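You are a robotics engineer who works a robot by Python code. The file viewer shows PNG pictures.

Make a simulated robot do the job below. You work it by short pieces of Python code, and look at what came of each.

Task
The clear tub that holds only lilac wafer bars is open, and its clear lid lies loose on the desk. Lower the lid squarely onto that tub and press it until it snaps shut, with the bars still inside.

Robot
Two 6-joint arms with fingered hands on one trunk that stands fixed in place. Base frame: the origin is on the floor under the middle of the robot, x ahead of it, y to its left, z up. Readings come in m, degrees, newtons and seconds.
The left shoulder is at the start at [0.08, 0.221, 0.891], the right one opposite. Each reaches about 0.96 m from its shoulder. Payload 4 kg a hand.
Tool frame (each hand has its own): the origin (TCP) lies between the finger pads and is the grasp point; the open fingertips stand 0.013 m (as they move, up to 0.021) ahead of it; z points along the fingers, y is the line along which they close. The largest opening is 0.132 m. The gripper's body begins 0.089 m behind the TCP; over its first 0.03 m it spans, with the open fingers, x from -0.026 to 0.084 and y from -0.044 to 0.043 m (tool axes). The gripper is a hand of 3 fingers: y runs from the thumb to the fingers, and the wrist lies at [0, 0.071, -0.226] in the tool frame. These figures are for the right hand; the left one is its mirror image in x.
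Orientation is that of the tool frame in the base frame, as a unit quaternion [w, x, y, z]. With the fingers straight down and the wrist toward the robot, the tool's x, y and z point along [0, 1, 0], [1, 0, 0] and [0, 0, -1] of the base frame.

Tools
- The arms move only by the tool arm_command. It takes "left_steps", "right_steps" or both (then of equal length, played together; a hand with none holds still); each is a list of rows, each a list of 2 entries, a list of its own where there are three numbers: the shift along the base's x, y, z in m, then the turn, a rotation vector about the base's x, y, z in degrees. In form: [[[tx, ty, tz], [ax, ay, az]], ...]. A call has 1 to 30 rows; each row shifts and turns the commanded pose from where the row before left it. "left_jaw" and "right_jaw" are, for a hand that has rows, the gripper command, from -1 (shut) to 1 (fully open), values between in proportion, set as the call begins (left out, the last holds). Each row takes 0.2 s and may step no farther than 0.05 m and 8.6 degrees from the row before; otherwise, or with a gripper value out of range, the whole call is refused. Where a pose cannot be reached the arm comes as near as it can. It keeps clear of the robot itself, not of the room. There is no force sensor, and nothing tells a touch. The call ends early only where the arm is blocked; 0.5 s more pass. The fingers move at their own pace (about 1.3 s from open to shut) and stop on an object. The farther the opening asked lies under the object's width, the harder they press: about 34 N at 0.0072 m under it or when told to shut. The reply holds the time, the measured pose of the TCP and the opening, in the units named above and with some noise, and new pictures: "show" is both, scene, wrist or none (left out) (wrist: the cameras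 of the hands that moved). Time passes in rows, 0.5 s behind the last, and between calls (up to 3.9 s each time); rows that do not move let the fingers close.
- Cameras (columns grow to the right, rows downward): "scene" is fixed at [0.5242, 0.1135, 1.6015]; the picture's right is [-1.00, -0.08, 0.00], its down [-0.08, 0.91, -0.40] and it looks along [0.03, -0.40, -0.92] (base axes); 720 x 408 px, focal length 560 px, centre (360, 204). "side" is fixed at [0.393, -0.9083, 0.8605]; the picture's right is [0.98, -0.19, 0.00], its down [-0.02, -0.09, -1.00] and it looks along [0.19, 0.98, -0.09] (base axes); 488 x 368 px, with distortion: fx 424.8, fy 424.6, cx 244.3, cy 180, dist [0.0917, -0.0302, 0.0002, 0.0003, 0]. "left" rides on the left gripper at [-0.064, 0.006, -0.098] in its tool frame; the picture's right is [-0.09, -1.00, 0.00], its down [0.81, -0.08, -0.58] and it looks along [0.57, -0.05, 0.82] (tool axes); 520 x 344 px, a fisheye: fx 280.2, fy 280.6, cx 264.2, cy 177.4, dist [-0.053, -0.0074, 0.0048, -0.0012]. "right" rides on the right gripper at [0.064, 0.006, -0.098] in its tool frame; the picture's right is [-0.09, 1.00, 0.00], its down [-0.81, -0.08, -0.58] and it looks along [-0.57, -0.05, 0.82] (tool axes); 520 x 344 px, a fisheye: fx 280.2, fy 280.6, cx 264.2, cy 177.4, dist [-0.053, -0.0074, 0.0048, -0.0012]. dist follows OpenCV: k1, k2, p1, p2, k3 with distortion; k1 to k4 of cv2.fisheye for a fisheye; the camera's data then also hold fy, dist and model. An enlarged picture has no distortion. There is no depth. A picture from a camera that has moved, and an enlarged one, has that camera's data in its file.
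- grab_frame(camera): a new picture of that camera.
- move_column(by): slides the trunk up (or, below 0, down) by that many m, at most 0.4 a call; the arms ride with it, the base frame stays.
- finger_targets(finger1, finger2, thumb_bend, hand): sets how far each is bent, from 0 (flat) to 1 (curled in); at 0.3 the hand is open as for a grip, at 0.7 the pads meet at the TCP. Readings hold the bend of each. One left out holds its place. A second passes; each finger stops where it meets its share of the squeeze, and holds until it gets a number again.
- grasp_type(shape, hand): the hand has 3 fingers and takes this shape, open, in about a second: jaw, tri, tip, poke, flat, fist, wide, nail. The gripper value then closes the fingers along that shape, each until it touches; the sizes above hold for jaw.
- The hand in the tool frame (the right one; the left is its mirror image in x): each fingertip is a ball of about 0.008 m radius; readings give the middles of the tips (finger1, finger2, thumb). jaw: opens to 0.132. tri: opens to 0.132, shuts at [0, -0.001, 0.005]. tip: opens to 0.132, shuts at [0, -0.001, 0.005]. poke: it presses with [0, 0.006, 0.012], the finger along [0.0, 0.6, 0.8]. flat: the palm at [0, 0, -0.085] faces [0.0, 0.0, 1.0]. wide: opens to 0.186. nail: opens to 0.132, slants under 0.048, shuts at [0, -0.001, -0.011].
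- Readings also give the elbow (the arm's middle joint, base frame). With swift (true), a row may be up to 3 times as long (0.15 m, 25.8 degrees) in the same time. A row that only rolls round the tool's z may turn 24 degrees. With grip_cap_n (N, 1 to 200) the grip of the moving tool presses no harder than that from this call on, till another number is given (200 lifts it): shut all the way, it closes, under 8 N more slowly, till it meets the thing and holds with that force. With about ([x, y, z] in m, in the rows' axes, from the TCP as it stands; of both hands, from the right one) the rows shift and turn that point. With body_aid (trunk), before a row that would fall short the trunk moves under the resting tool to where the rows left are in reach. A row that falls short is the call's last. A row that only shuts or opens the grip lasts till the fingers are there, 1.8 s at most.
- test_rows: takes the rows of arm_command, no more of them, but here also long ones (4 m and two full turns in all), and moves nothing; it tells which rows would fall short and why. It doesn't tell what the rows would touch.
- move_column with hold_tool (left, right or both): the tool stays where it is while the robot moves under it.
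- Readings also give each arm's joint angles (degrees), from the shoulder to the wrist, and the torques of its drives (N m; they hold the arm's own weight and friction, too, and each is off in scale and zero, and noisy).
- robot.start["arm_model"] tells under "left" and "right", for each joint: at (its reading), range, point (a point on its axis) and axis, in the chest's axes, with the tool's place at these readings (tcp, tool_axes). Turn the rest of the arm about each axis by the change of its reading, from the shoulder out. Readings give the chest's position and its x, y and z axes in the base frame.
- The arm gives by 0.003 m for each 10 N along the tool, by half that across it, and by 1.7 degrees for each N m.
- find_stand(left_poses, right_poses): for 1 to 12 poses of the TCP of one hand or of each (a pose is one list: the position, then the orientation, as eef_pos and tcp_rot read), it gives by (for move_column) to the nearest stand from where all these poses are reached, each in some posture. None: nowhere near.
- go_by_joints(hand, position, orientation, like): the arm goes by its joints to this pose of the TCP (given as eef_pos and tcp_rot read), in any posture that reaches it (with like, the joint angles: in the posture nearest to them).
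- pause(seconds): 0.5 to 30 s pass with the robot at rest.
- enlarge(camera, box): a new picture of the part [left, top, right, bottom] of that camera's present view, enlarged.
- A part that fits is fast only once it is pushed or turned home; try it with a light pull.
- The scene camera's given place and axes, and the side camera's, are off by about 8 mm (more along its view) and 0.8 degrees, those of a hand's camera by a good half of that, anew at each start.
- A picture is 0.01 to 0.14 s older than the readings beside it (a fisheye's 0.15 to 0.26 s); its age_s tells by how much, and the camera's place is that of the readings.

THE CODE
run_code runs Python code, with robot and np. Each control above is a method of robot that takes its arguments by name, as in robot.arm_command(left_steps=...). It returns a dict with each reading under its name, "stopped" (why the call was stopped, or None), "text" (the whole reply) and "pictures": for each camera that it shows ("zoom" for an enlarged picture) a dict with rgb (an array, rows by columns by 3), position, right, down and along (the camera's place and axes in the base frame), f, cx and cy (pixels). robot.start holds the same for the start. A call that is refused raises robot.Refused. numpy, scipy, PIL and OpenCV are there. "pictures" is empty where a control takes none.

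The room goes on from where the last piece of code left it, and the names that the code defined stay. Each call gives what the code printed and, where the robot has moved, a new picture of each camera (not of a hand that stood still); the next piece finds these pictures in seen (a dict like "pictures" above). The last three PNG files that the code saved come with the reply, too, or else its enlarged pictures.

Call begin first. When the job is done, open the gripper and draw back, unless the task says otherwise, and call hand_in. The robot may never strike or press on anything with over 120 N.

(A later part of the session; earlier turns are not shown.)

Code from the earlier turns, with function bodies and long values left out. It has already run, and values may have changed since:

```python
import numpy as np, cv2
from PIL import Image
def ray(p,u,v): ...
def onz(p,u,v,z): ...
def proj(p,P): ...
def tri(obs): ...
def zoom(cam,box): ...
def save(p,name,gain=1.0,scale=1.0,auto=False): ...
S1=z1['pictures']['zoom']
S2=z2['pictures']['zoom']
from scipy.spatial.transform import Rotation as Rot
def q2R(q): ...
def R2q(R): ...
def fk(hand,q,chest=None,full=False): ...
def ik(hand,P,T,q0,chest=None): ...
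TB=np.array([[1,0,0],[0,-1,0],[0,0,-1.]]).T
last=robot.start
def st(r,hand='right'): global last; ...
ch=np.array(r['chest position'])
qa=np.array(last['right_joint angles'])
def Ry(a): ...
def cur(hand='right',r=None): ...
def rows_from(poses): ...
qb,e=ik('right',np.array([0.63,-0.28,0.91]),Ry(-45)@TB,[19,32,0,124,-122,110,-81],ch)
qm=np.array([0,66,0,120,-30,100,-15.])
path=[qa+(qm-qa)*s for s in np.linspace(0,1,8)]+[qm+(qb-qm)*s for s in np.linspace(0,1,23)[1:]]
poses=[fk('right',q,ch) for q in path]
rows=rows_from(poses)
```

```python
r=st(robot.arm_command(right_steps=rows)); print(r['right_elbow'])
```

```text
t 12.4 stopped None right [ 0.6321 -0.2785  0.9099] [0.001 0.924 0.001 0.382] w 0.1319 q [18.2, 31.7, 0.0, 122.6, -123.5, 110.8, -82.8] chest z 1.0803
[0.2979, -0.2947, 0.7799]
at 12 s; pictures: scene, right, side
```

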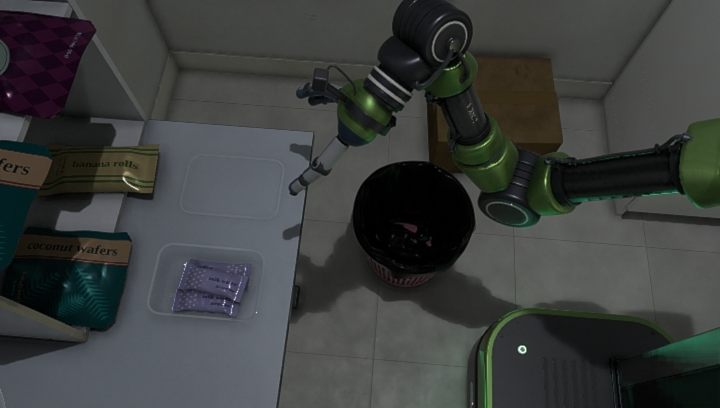

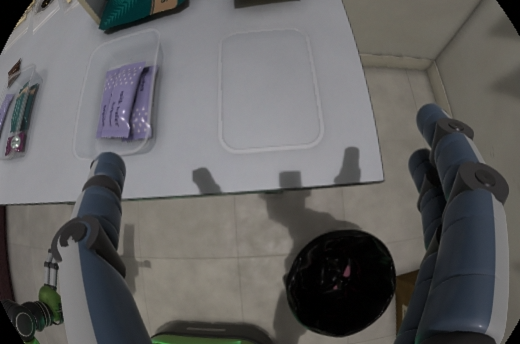

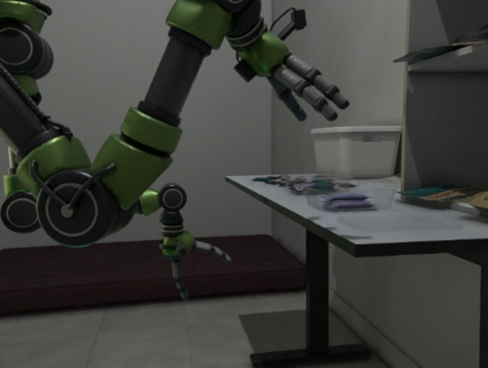

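```python
views={}
def snap(name,box,cam='right'):
    z=zoom(cam,box); views[name]=z; return z
def mkrows(dp,dR,step=0.02,ang=4.0,nmin=1):
    rv=np.degrees(Rot.from_matrix(dR).as_rotvec())
    n=int(max(nmin,np.ceil(np.linalg.norm(dp)/step),np.ceil(np.linalg.norm(rv)/ang)))
    return [[(np.array(dp)/n).tolist(),(rv/n).tolist()]]*n
def goto(P,T,step=0.02,ang=4.0,hand='right',test=True,**kw):
    p,t=cur(hand)
    rows=mkrows(np.array(P)-p,T@t.T,step,ang)
    if test:
        tx=robot.test_rows(**{hand+'_steps':rows})['text']
        if 'every row' not in tx: print(tx); return None
    return st(robot.arm_command(**{hand+'_steps':rows},**kw),hand)
def shift(d,step=0.02,hand='right',**kw):
    return st(robot.arm_command(**{hand+'_steps':mkrows(np.array(d,float),np.eye(3),step)},**kw),hand)
snap('L0',[190,10,360,170]); save(views['L0'],'a.png',auto=True,scale=2)
snap('T0',[50,15,200,170]); save(views['T0'],'b.png',auto=True,scale=2)
r=goto([0.745,-0.282,0.82],Ry(-22)@TB)
robot.pause(seconds=0.5)
f=robot.grab_frame(camera='right')['pictures']['right'];views['F1']=f;save(f,'c.png',auto=True,scale=2)
```

```text
t 14.6 stopped None right [ 0.7466 -0.2815  0.8204] [-0.003  0.982 -0.001  0.19 ] w 0.1319 q [12.9, 47.0, 0.0, 80.7, -132.7, 109.0, -87.2] chest z 1.0803
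at 15 s; pictures: scene, right, side, a.png, b.png, c.png
```

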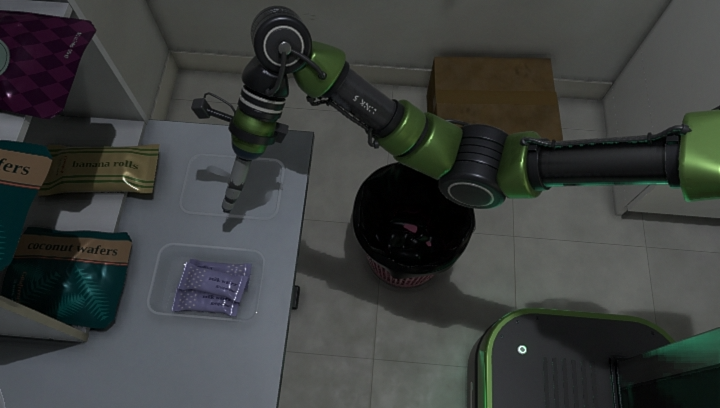

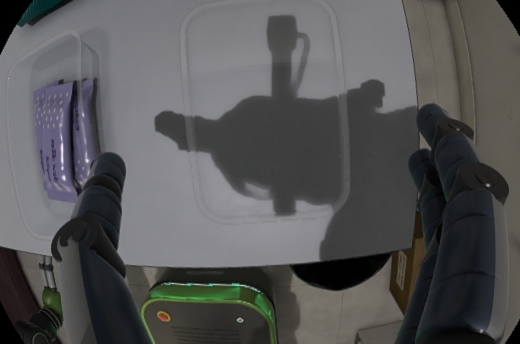

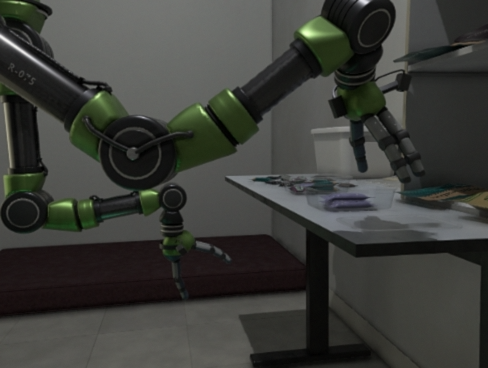

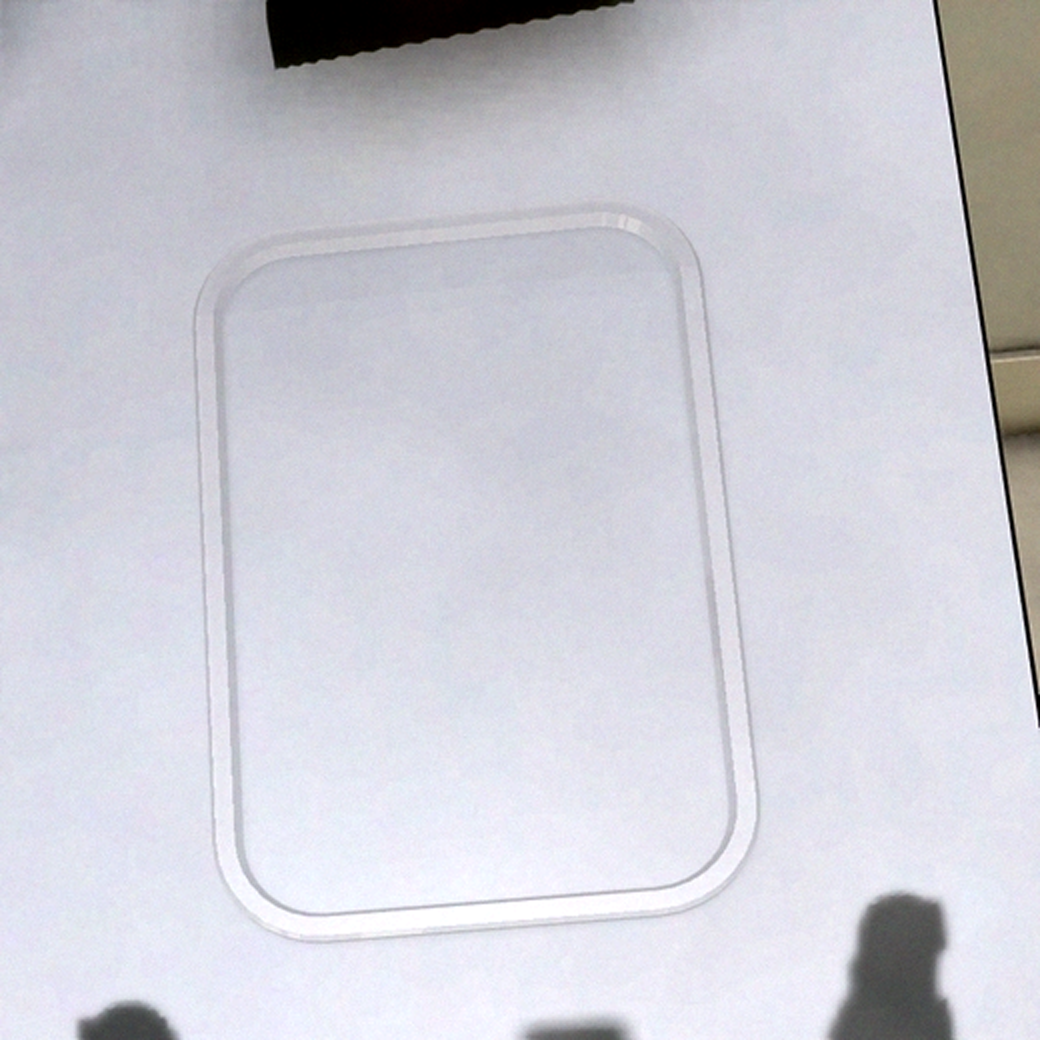

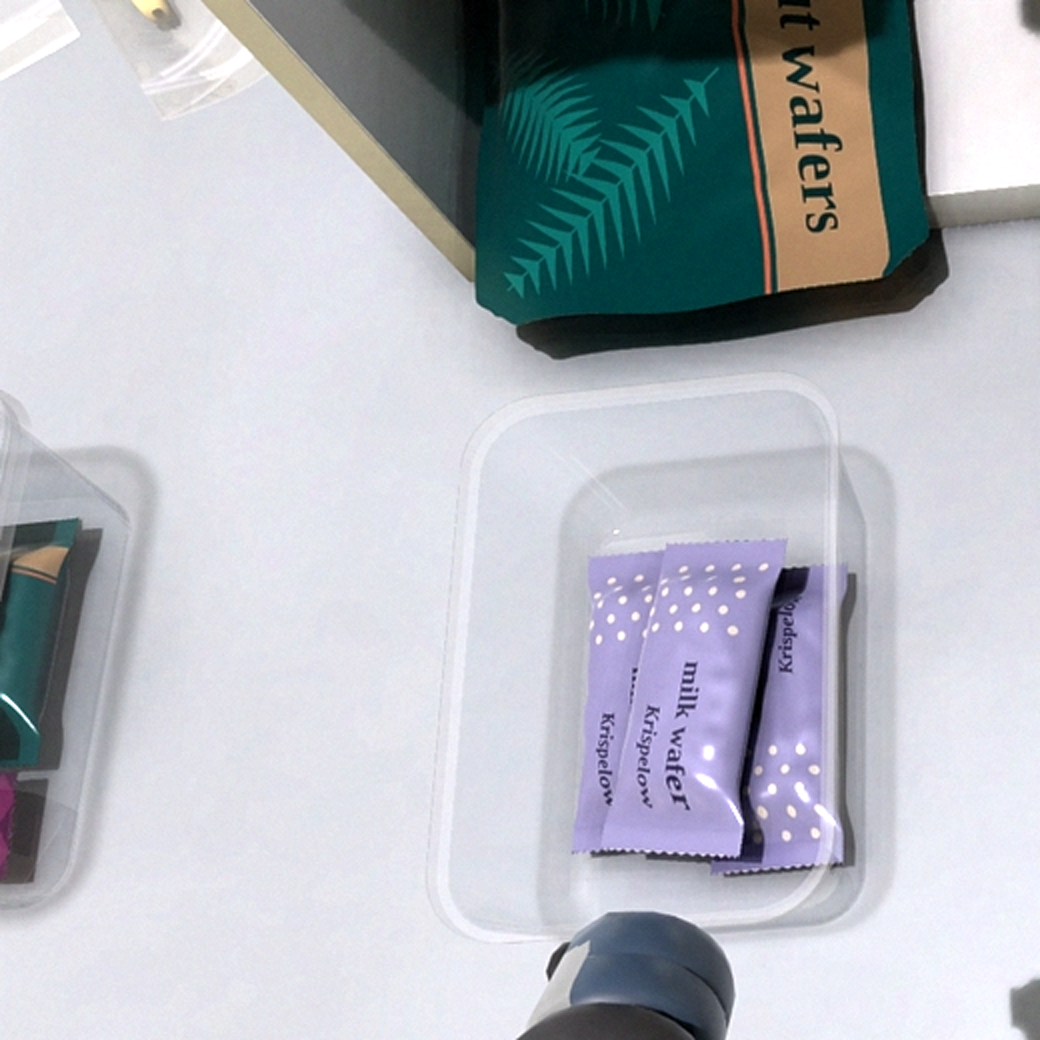

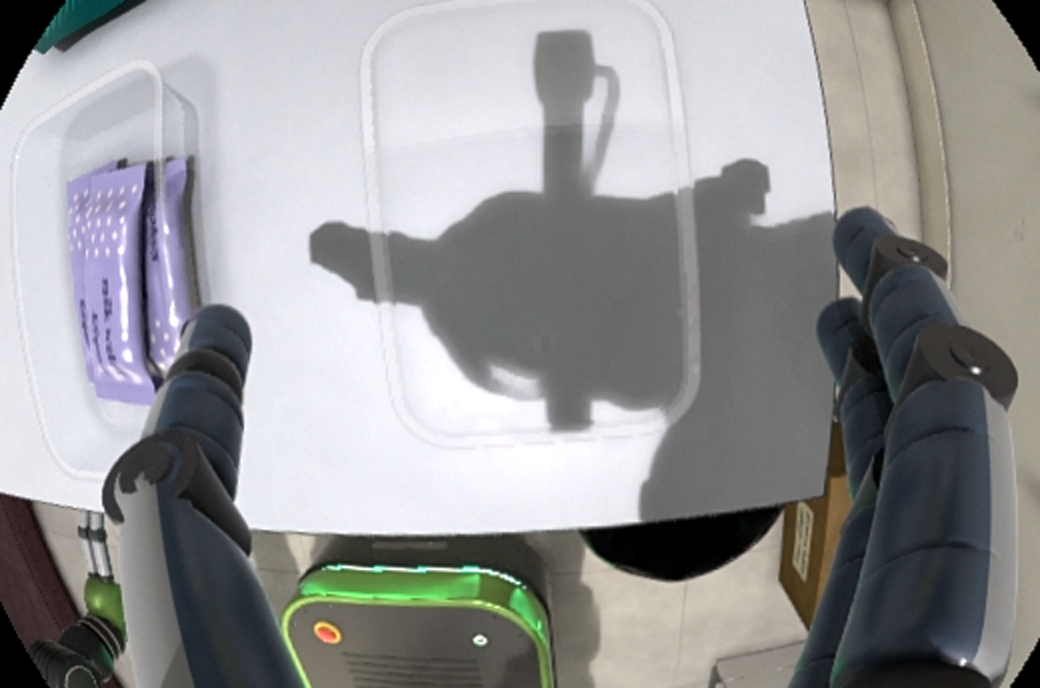

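```python
def ortho(p,z,x0,x1,y0,y1,res=0.00025,grid=0.01,auto=True):
    # image: up=+x, left=+y
    xs=np.arange(x1,x0,-res); ys=np.arange(y1,y0,-res)
    Y,X=np.meshgrid(ys,xs); P=np.stack([X.ravel(),Y.ravel(),np.full(X.size,z)],1)
    uv=proj(p,P).reshape(len(xs),len(ys),2).astype(np.float32)
    im=cv2.remap(p['rgb'],uv[...,0]-0.5,uv[...,1]-0.5,cv2.INTER_CUBIC).astype(np.float32)
    if auto:
        m=im.sum(2)>0
        lo,hi=np.percentile(im[m],2),np.percentile(im[m],99.5); im=(im-lo)/(hi-lo)*255
    im=np.clip(im,0,255).astype(np.uint8).copy()
    if grid:
        for x in np.arange(np.ceil(x0/grid)*grid,x1,grid):
            v=int(round((x1-x)/res)); cv2.line(im,(0,v),(12,v),(255,0,0),1); cv2.putText(im,'%.2f'%x,(14,v+4),0,0.35,(255,0,0),1)
        for y in np.arange(np.ceil(y0/grid)*grid,y1,grid):
            u=int(round((y1-y)/res)); cv2.line(im,(u,0),(u,12),(255,0,0),1); cv2.putText(im,'%d'%round(y*100),(u-10,24),0,0.35,(255,0,0),1)
    return im
snap('L1',[165,0,375,240]); snap('E1',[340,170,440,290])
save(views['L1'],'a.png',auto=True,scale=2)
save(views['E1'],'b.png',auto=True,scale=2)
Image.fromarray(np.hstack([ortho(views[k],0.735,0.64,0.88,-0.36,-0.2) for k in ('L0','L1')])).save('c.png')
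```

```text
at 15 s; pictures: a.png, b.png, c.png
```

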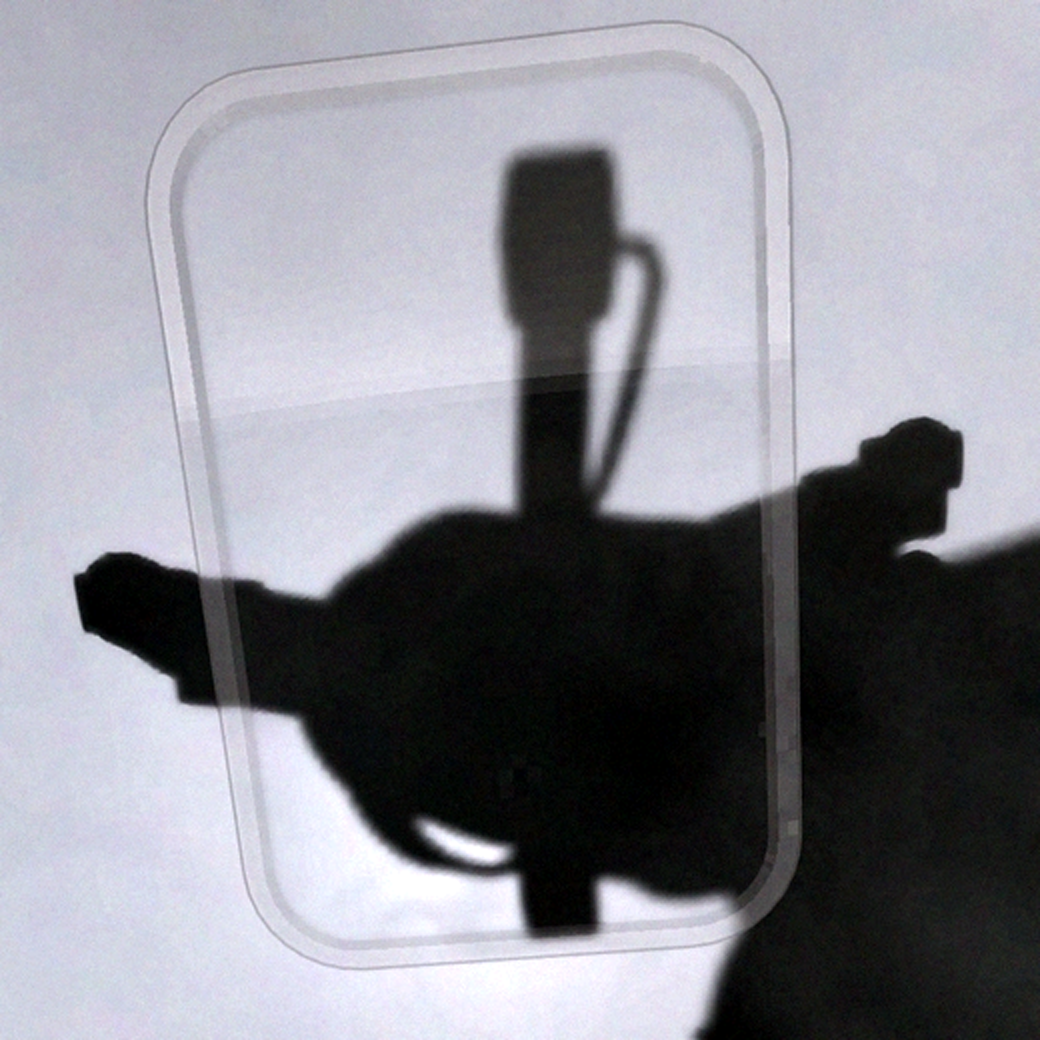

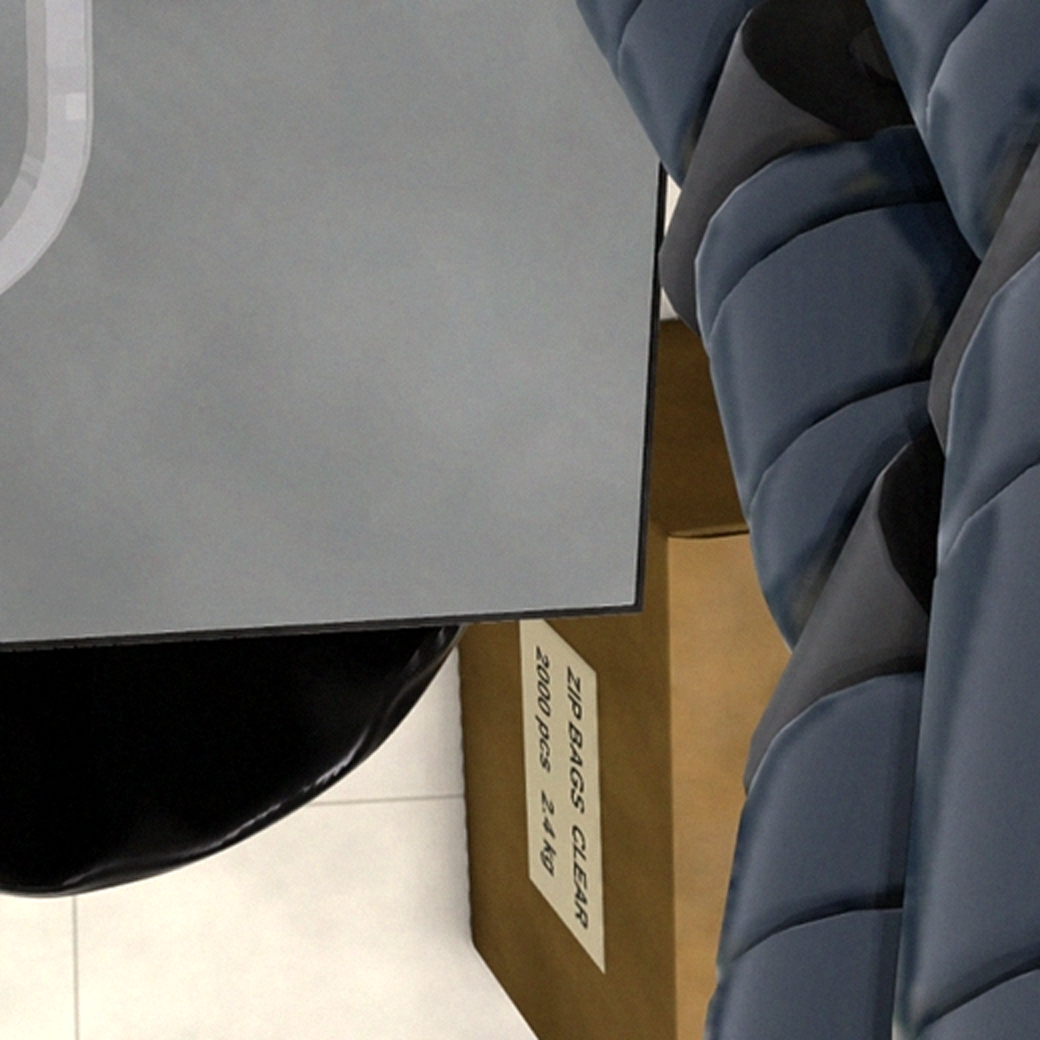

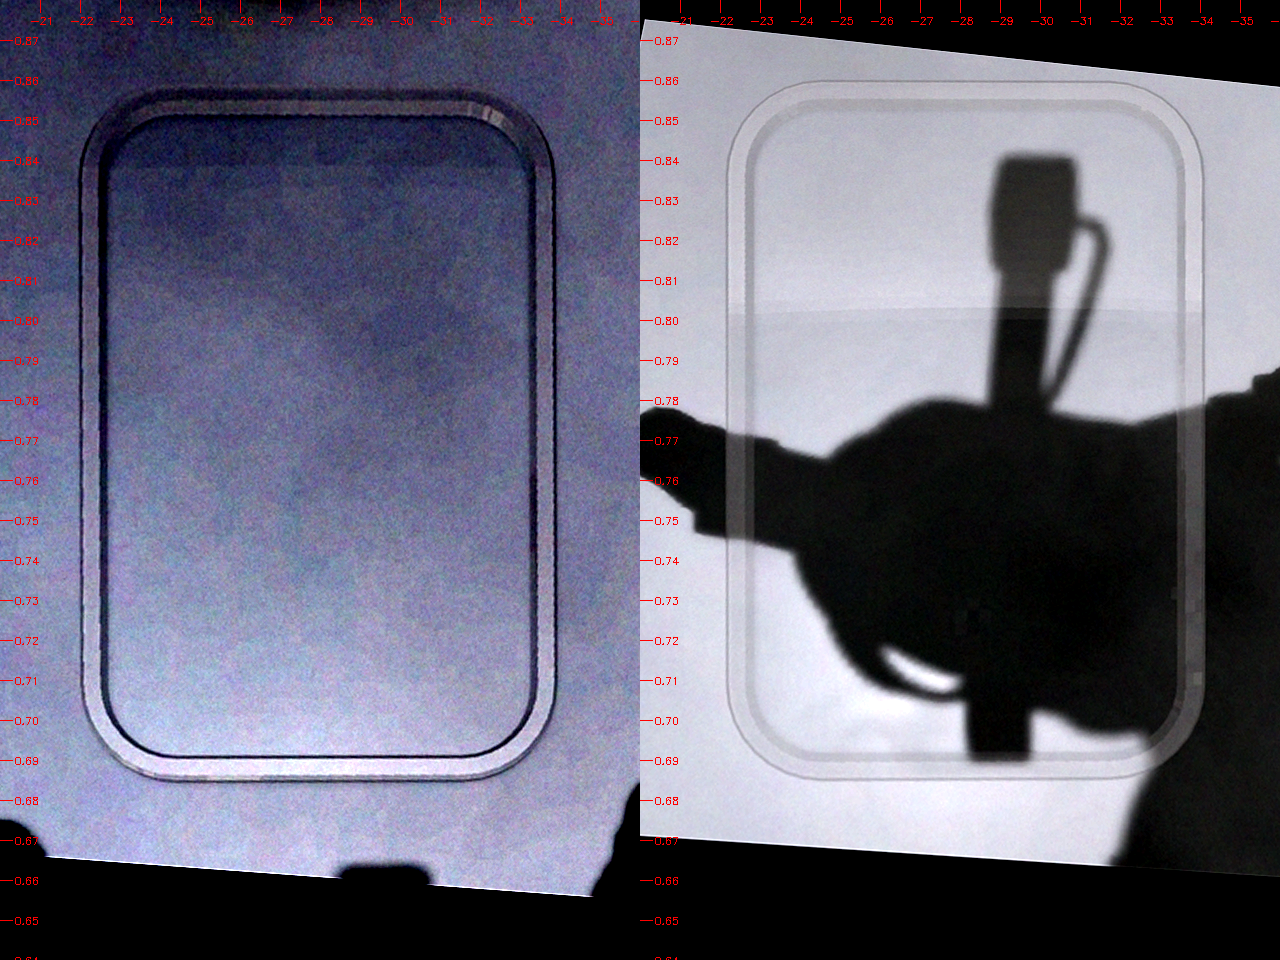

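```python
print(tri([(S1,523,3),(S2,182,266),(views['E1'],637/2,605/2)]), onz(views['E1'],637/2,605/2,0.734))
r=goto([0.773,-0.281,0.79],TB)
Z=[[0,0,0],[0,0,0]]
def jaw(w,n=3,**kw):
    return robot.arm_command(right_steps=[Z]*n,right_jaw=float(np.clip(w/0.132*2-1,-1,1)),**kw)
for w in (0.124,0.117,0.110,0.132):
    r=jaw(w);print(w,r['right_gripper_width'],r['right_fingertips'],r['right_bend'])
st(r);print(r['right_joint torques'])
snap('L2',[100,0,440,240]); save(views['L2'],'a.png',auto=True,scale=2)
Image.fromarray(np.hstack([ortho(views[k],0.738,0.64,0.88,-0.36,-0.2) for k in ('L1','L2')])).save('c.png')
```

```text
(array([ 0.64423681, -0.40154287,  0.73095857]), [0.006626511521795088, 0.007759527104659113, 0.002148501667693876]) [ 0.64607229 -0.40220728  0.734     ]
t 16.9 stopped None right [ 0.7712 -0.2832  0.7904] [-0.001  1.     0.     0.002] w 0.1319 q [10.9, 67.3, 0.0, 37.0, -138.4, 107.7, -89.1] chest z 1.0782
0.124 0.1226 [[0.0118, 0.0697, 0.005], [-0.0117, 0.0699, 0.0055], [-0.0002, -0.071, 0.0037]] [0.33, 0.33, 0.33]
0.117 0.1158 [[0.0119, 0.0657, 0.0051], [-0.0117, 0.066, 0.0052], [-0.0005, -0.0673, 0.0034]] [0.35, 0.35, 0.35]
0.11 0.1097 [[0.0119, 0.0616, 0.0057], [-0.0121, 0.0623, 0.0063], [-0.0001, -0.0642, 0.0039]] [0.37, 0.37, 0.37]
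0.132 0.1317 [[0.0122, 0.0734, 0.0059], [-0.0119, 0.0738, 0.0059], [0.0003, -0.0749, 0.0037]] [0.3, 0.3, 0.3]
t 21.4 stopped None right [ 0.7717 -0.2829  0.7904] [-0.001  1.     0.     0.002] w 0.1317 q [10.9, 67.3, 0.0, 37.0, -138.4, 107.6, -89.1] chest z 1.0782
[-0.03, 24.25, -0.56, 7.61, 0.51, -0.06, -0.09]
at 21 s; pictures: scene, right, side, a.png, c.png
```

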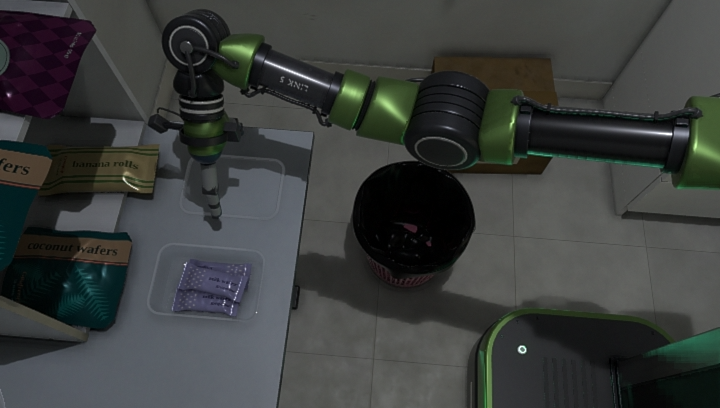

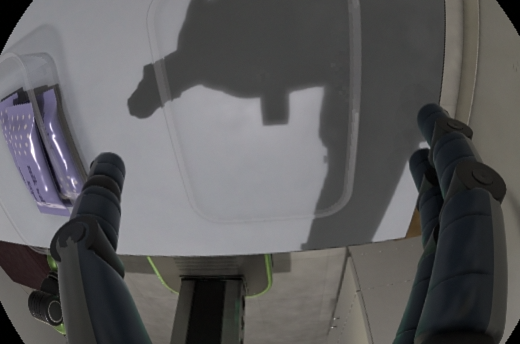

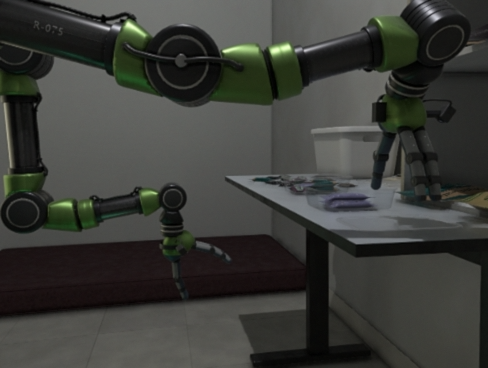

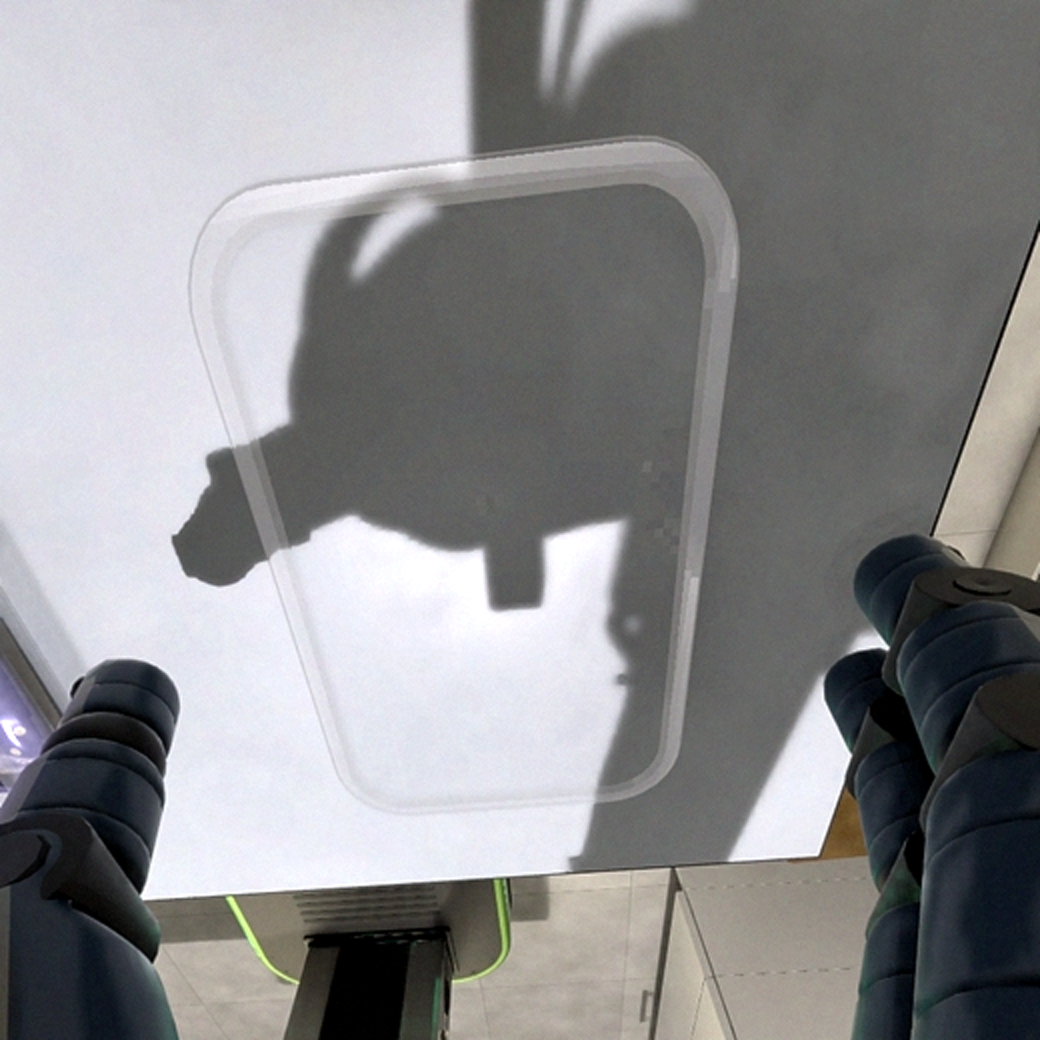

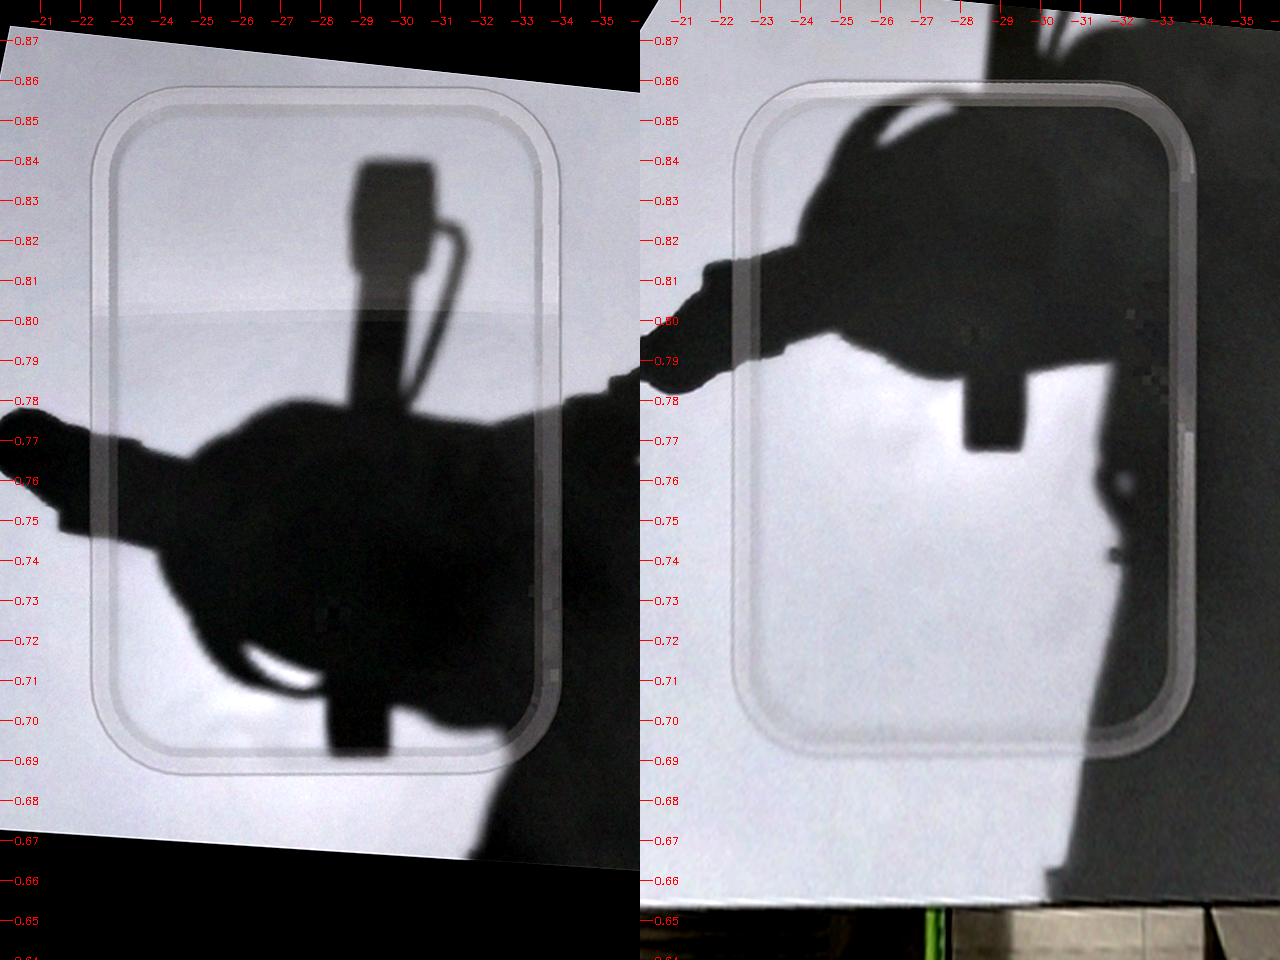

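```python
def brief(r,tag=''):
    global last
    last=r
    p,t=cur('right',r)
    e=np.degrees(Rot.from_matrix(t@TB.T).as_rotvec())
    print(tag,p.round(4),'rot',e.round(2),'w',r['right_gripper_width'],'tq',r['right_joint torques'],'ch',r['chest position'][2],r['stopped'])
r=robot.arm_command(right_steps=mkrows(np.array([0.002,0.002,-0.033]),np.eye(3),0.008));brief(r)
zc=0.7574
z0=r['right_eef_pos'][2];tq0=r['right_joint torques'][1]
for i in range(6):
    r=robot.arm_command(right_steps=[[[0,0,-0.002],[0,0,0]]]);brief(r,i)
    if r['right_eef_pos'][2]-(z0-0.002*(i+1))>0.0012 : break
z=snap('s1',[385,195,465,235],'side');save(z,'a.png',gain=2,scale=2)
```

```text
[ 0.7754 -0.2803  0.7572] rot [ 0.11 -0.23  0.  ] w 0.1317 tq [-0.06, 24.03, -0.5, 7.77, 0.53, -0.02, -0.09] ch 1.0782 None
0 [ 0.7742 -0.2783  0.7546] rot [ 0.11 -0.23  0.  ] w 0.1317 tq [0.29, 24.02, -0.41, 7.69, 0.59, 0.06, -0.05] ch 1.0782 None
1 [ 0.774  -0.2799  0.7529] rot [ 0.11 -0.23  0.  ] w 0.1317 tq [0.4, 23.87, -0.44, 7.83, 0.5, -0.09, -0.15] ch 1.0782 None
2 [ 0.7742 -0.2789  0.7513] rot [ 0.11 -0.23  0.  ] w 0.1317 tq [-0.12, 24.72, -0.44, 7.44, 0.46, -0.11, -0.16] ch 1.0782 None
3 [ 0.7737 -0.2806  0.7494] rot [ 0.11 -0.23  0.  ] w 0.1317 tq [0.2, 23.93, -0.49, 7.28, 0.47, -0.11, -0.14] ch 1.0782 None
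4 [ 0.7747 -0.28    0.7481] rot [ 0.11 -0.23  0.  ] w 0.1317 tq [-0.14, 24.55, -0.43, 7.4, 0.48, -0.09, -0.15] ch 1.0782 None
5 [ 0.7721 -0.2799  0.7447] rot [ 0.11 -0.23  0.  ] w 0.1317 tq [0.45, 23.86, -0.36, 7.44, 0.52, -0.09, -0.16] ch 1.0782 None
at 26 s; pictures: scene, right, side, a.png
```

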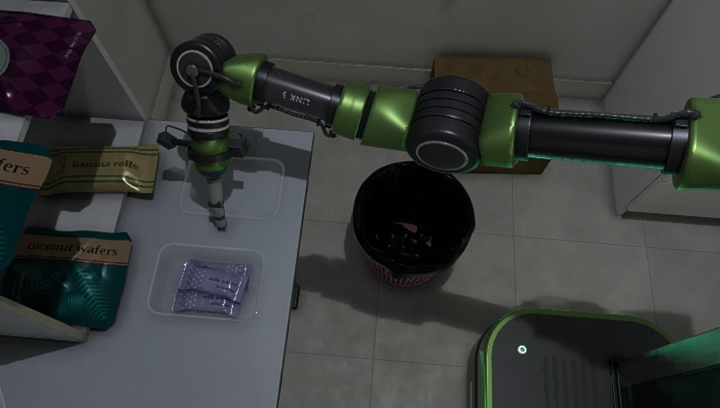

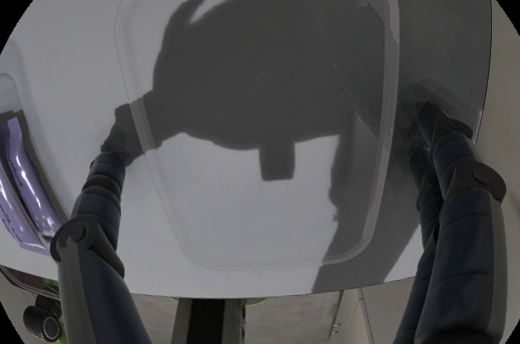

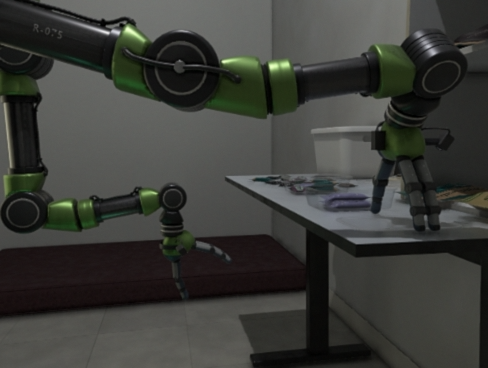

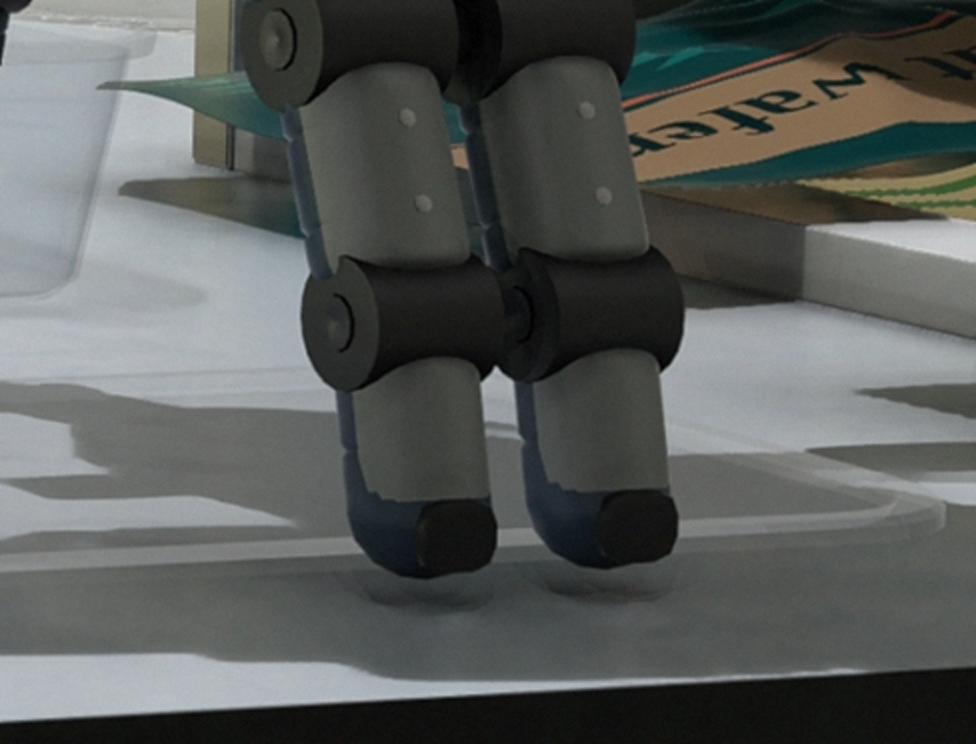

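```python
for i in range(6):
    r=robot.arm_command(right_steps=[[[0,0,-0.001],[0,0,0]]]);brief(r,i)
    if r['right_joint torques'][1]<22.3: break
print(r['right_fingertips'])
z=snap('s1',[385,195,465,235],'side');save(z,'a.png',gain=2,scale=2)
z=snap('s2',[350,190,420,225],'side');save(z,'b.png',gain=2,scale=2)
```

```text
0 [ 0.7753 -0.2807  0.7446] rot [ 0.11 -0.23  0.  ] w 0.1317 tq [0.27, 23.98, -0.43, 7.95, 0.53, 0.07, -0.11] ch 1.0782 None
1 [ 0.7745 -0.2805  0.7428] rot [ 0.11 -0.23  0.  ] w 0.1317 tq [-0.31, 23.42, -0.53, 7.64, 0.46, 0.11, -0.05] ch 1.0782 None
2 [ 0.7742 -0.2809  0.7423] rot [-0.11 -0.34  0.11] w 0.1317 tq [0.55, 22.64, -0.35, 7.03, 0.33, 0.12, -0.06] ch 1.0782 None
3 [ 0.7747 -0.2813  0.7426] rot [ 0.   -0.23  0.11] w 0.1307 tq [-0.36, 23.22, -0.44, 6.86, 0.33, -0.18, -0.1] ch 1.0782 None
4 [ 0.7745 -0.2809  0.7426] rot [-0.11 -0.34  0.11] w 0.1315 tq [-0.52, 21.49, -0.41, 6.33, 0.39, 0.09, -0.04] ch 1.0782 None
[[0.0118, 0.0744, 0.0051], [-0.0126, 0.0741, 0.0054], [0.0003, -0.0749, 0.0037]]
at 29 s; pictures: scene, right, side, a.png, b.png
```

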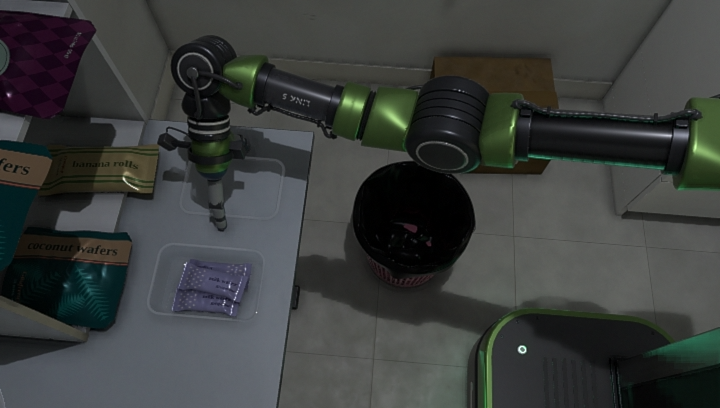

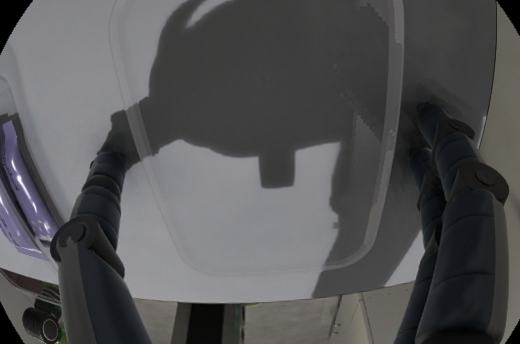

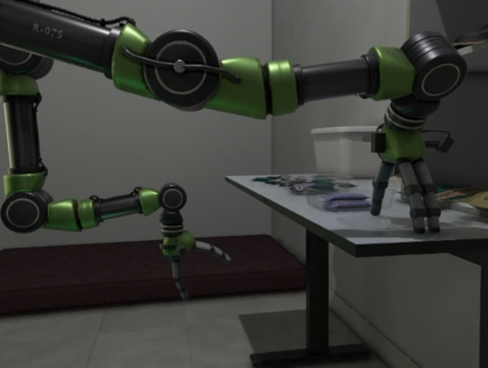

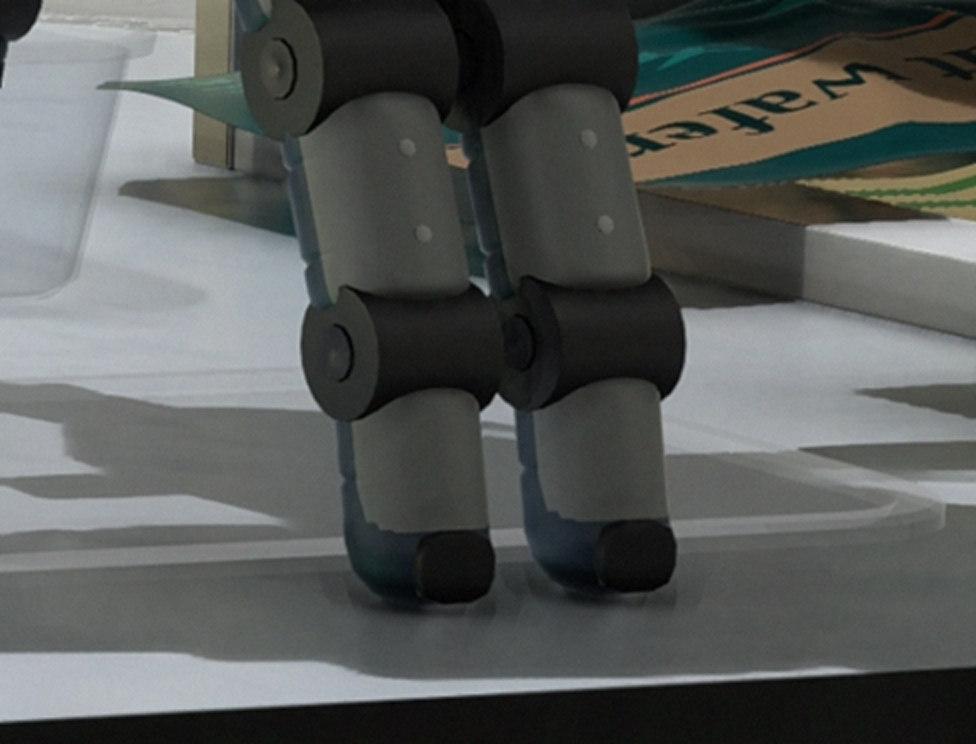

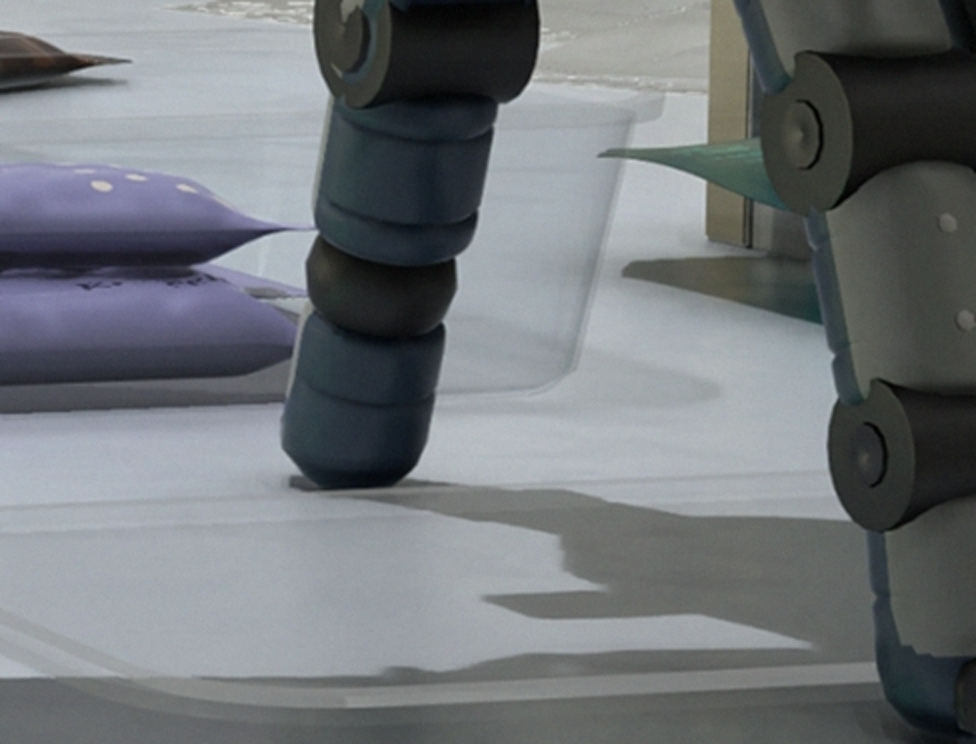

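```python
r=robot.arm_command(right_steps=[[[0,0,0.0015],[0,0,0]]]);brief(r)
r=robot.arm_command(right_steps=[Z]*8,right_jaw=0.6,grip_cap_n=6);brief(r)
print(r['right_fingertips'],r['right_bend'])
r=robot.pause(seconds=1);brief(r)
print(r['right_fingertips'],r['right_bend'])
z=snap('s1',[385,195,465,235],'side');save(z,'a.png',gain=2,scale=2)
z=snap('w1',[80,110,180,200]);save(z,'b.png',auto=True,scale=1.5)
z=snap('w2',[350,80,460,200]);save(z,'c.png',auto=True,scale=1.5)
```

```text
[ 0.7745 -0.2808  0.7426] rot [-0.11 -0.34  0.11] w 0.1315 tq [0.35, 21.59, -0.48, 6.62, 0.47, 0.14, -0.02] ch 1.0782 None
 [ 0.7737 -0.2789  0.743 ] rot [-0.11 -0.23  0.11] w 0.1101 tq [-0.35, 22.2, -0.42, 6.6, 0.53, -0.19, -0.19] ch 1.0782 None
[[0.0117, 0.063, 0.0045], [-0.0117, 0.0638, 0.0047], [0.0003, -0.0629, 0.0047]] [0.37, 0.36, 0.37]
 [ 0.7737 -0.279   0.743 ] rot [-0.11 -0.23  0.11] w 0.1101 tq [-0.38, 22.16, -0.45, 6.63, 0.48, -0.19, -0.19] ch 1.0782 None
[[0.0117, 0.063, 0.0045], [-0.0117, 0.0638, 0.0047], [0.0003, -0.0629, 0.0047]] [0.37, 0.36, 0.37]
at 33 s; pictures: scene, right, side, a.png, b.png, c.png
```

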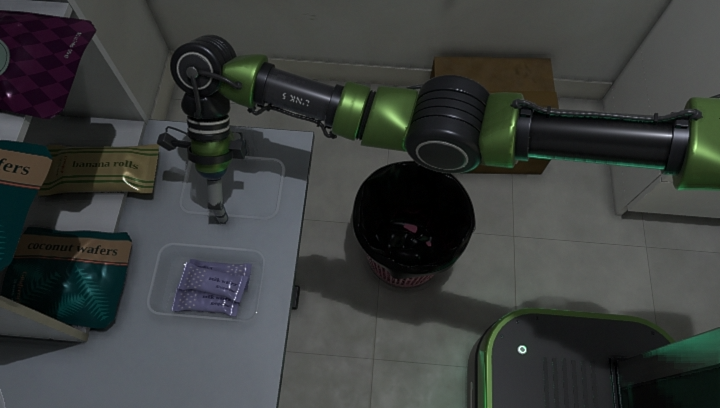

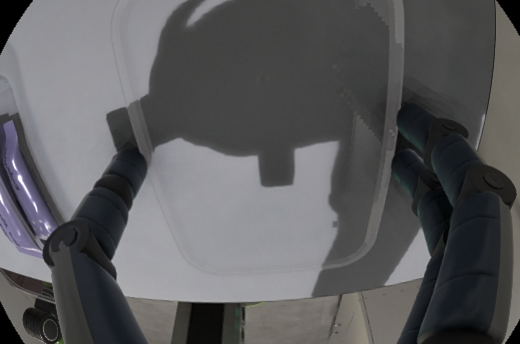

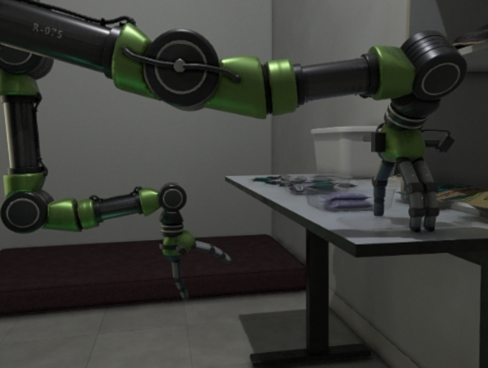

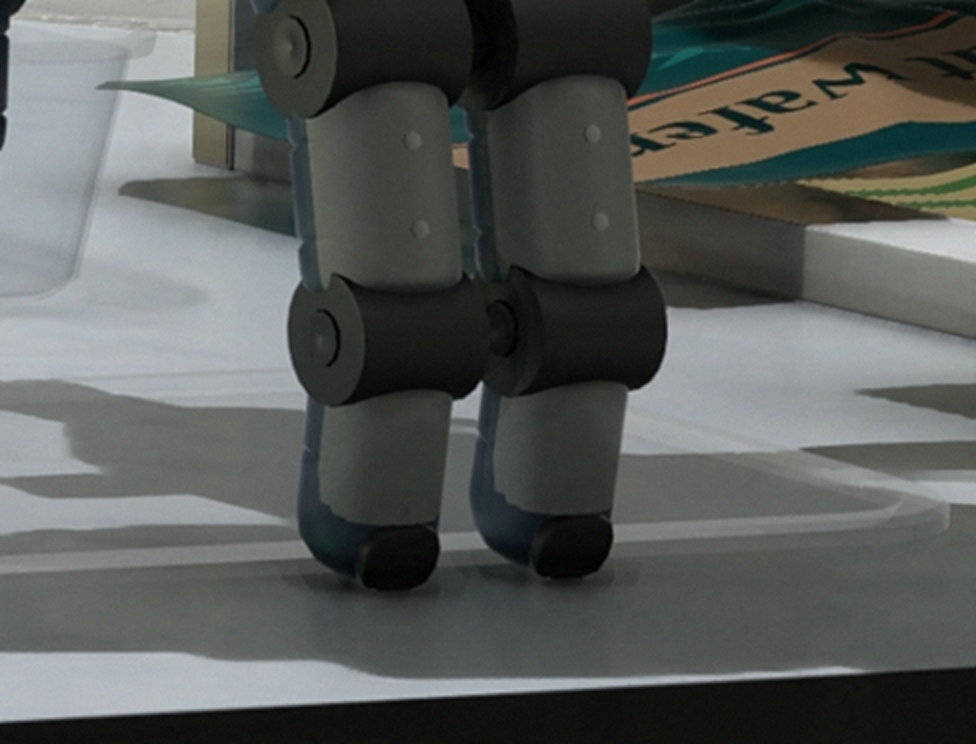

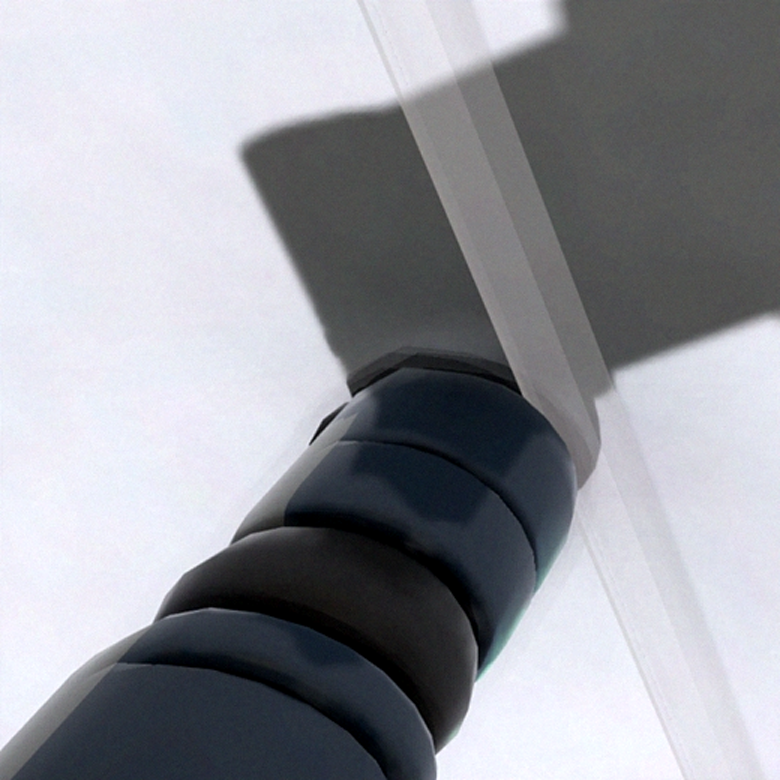

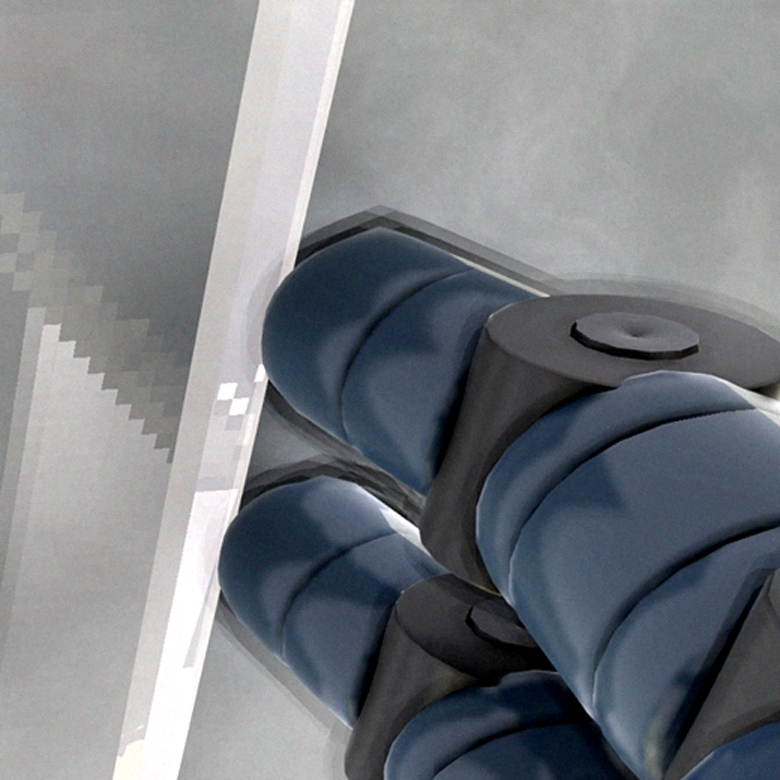

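```python
r=robot.arm_command(right_steps=[[[0,0,0.001],[0,0,0]]]*6);brief(r)
print(r['right_fingertips'],r['right_bend'])
r=robot.pause(seconds=1);brief(r)
z=snap('s1',[330,195,470,245],'side');save(z,'a.png',gain=2,scale=2)
z=snap('w1',[80,110,180,200]);save(z,'b.png',auto=True,scale=1.5)
z=snap('w2',[350,80,460,200]);save(z,'c.png',auto=True,scale=1.5)
```

```text
[ 0.7738 -0.2813  0.7471] rot [ 0.   -0.23  0.11] w 0.1032 tq [0.08, 24.04, -0.57, 7.74, 0.53, -0.03, -0.08] ch 1.0782 None
[[0.0119, 0.059, 0.0058], [-0.0127, 0.058, 0.0064], [0.0008, -0.0575, 0.005]] [0.4, 0.4, 0.39]
 [ 0.774  -0.2812  0.7472] rot [ 0.   -0.23  0.11] w 0.1044 tq [-0.02, 24.29, -0.4, 7.64, 0.52, -0.02, -0.11] ch 1.0782 None
at 35 s; pictures: scene, right, side, a.png, b.png, c.png
```

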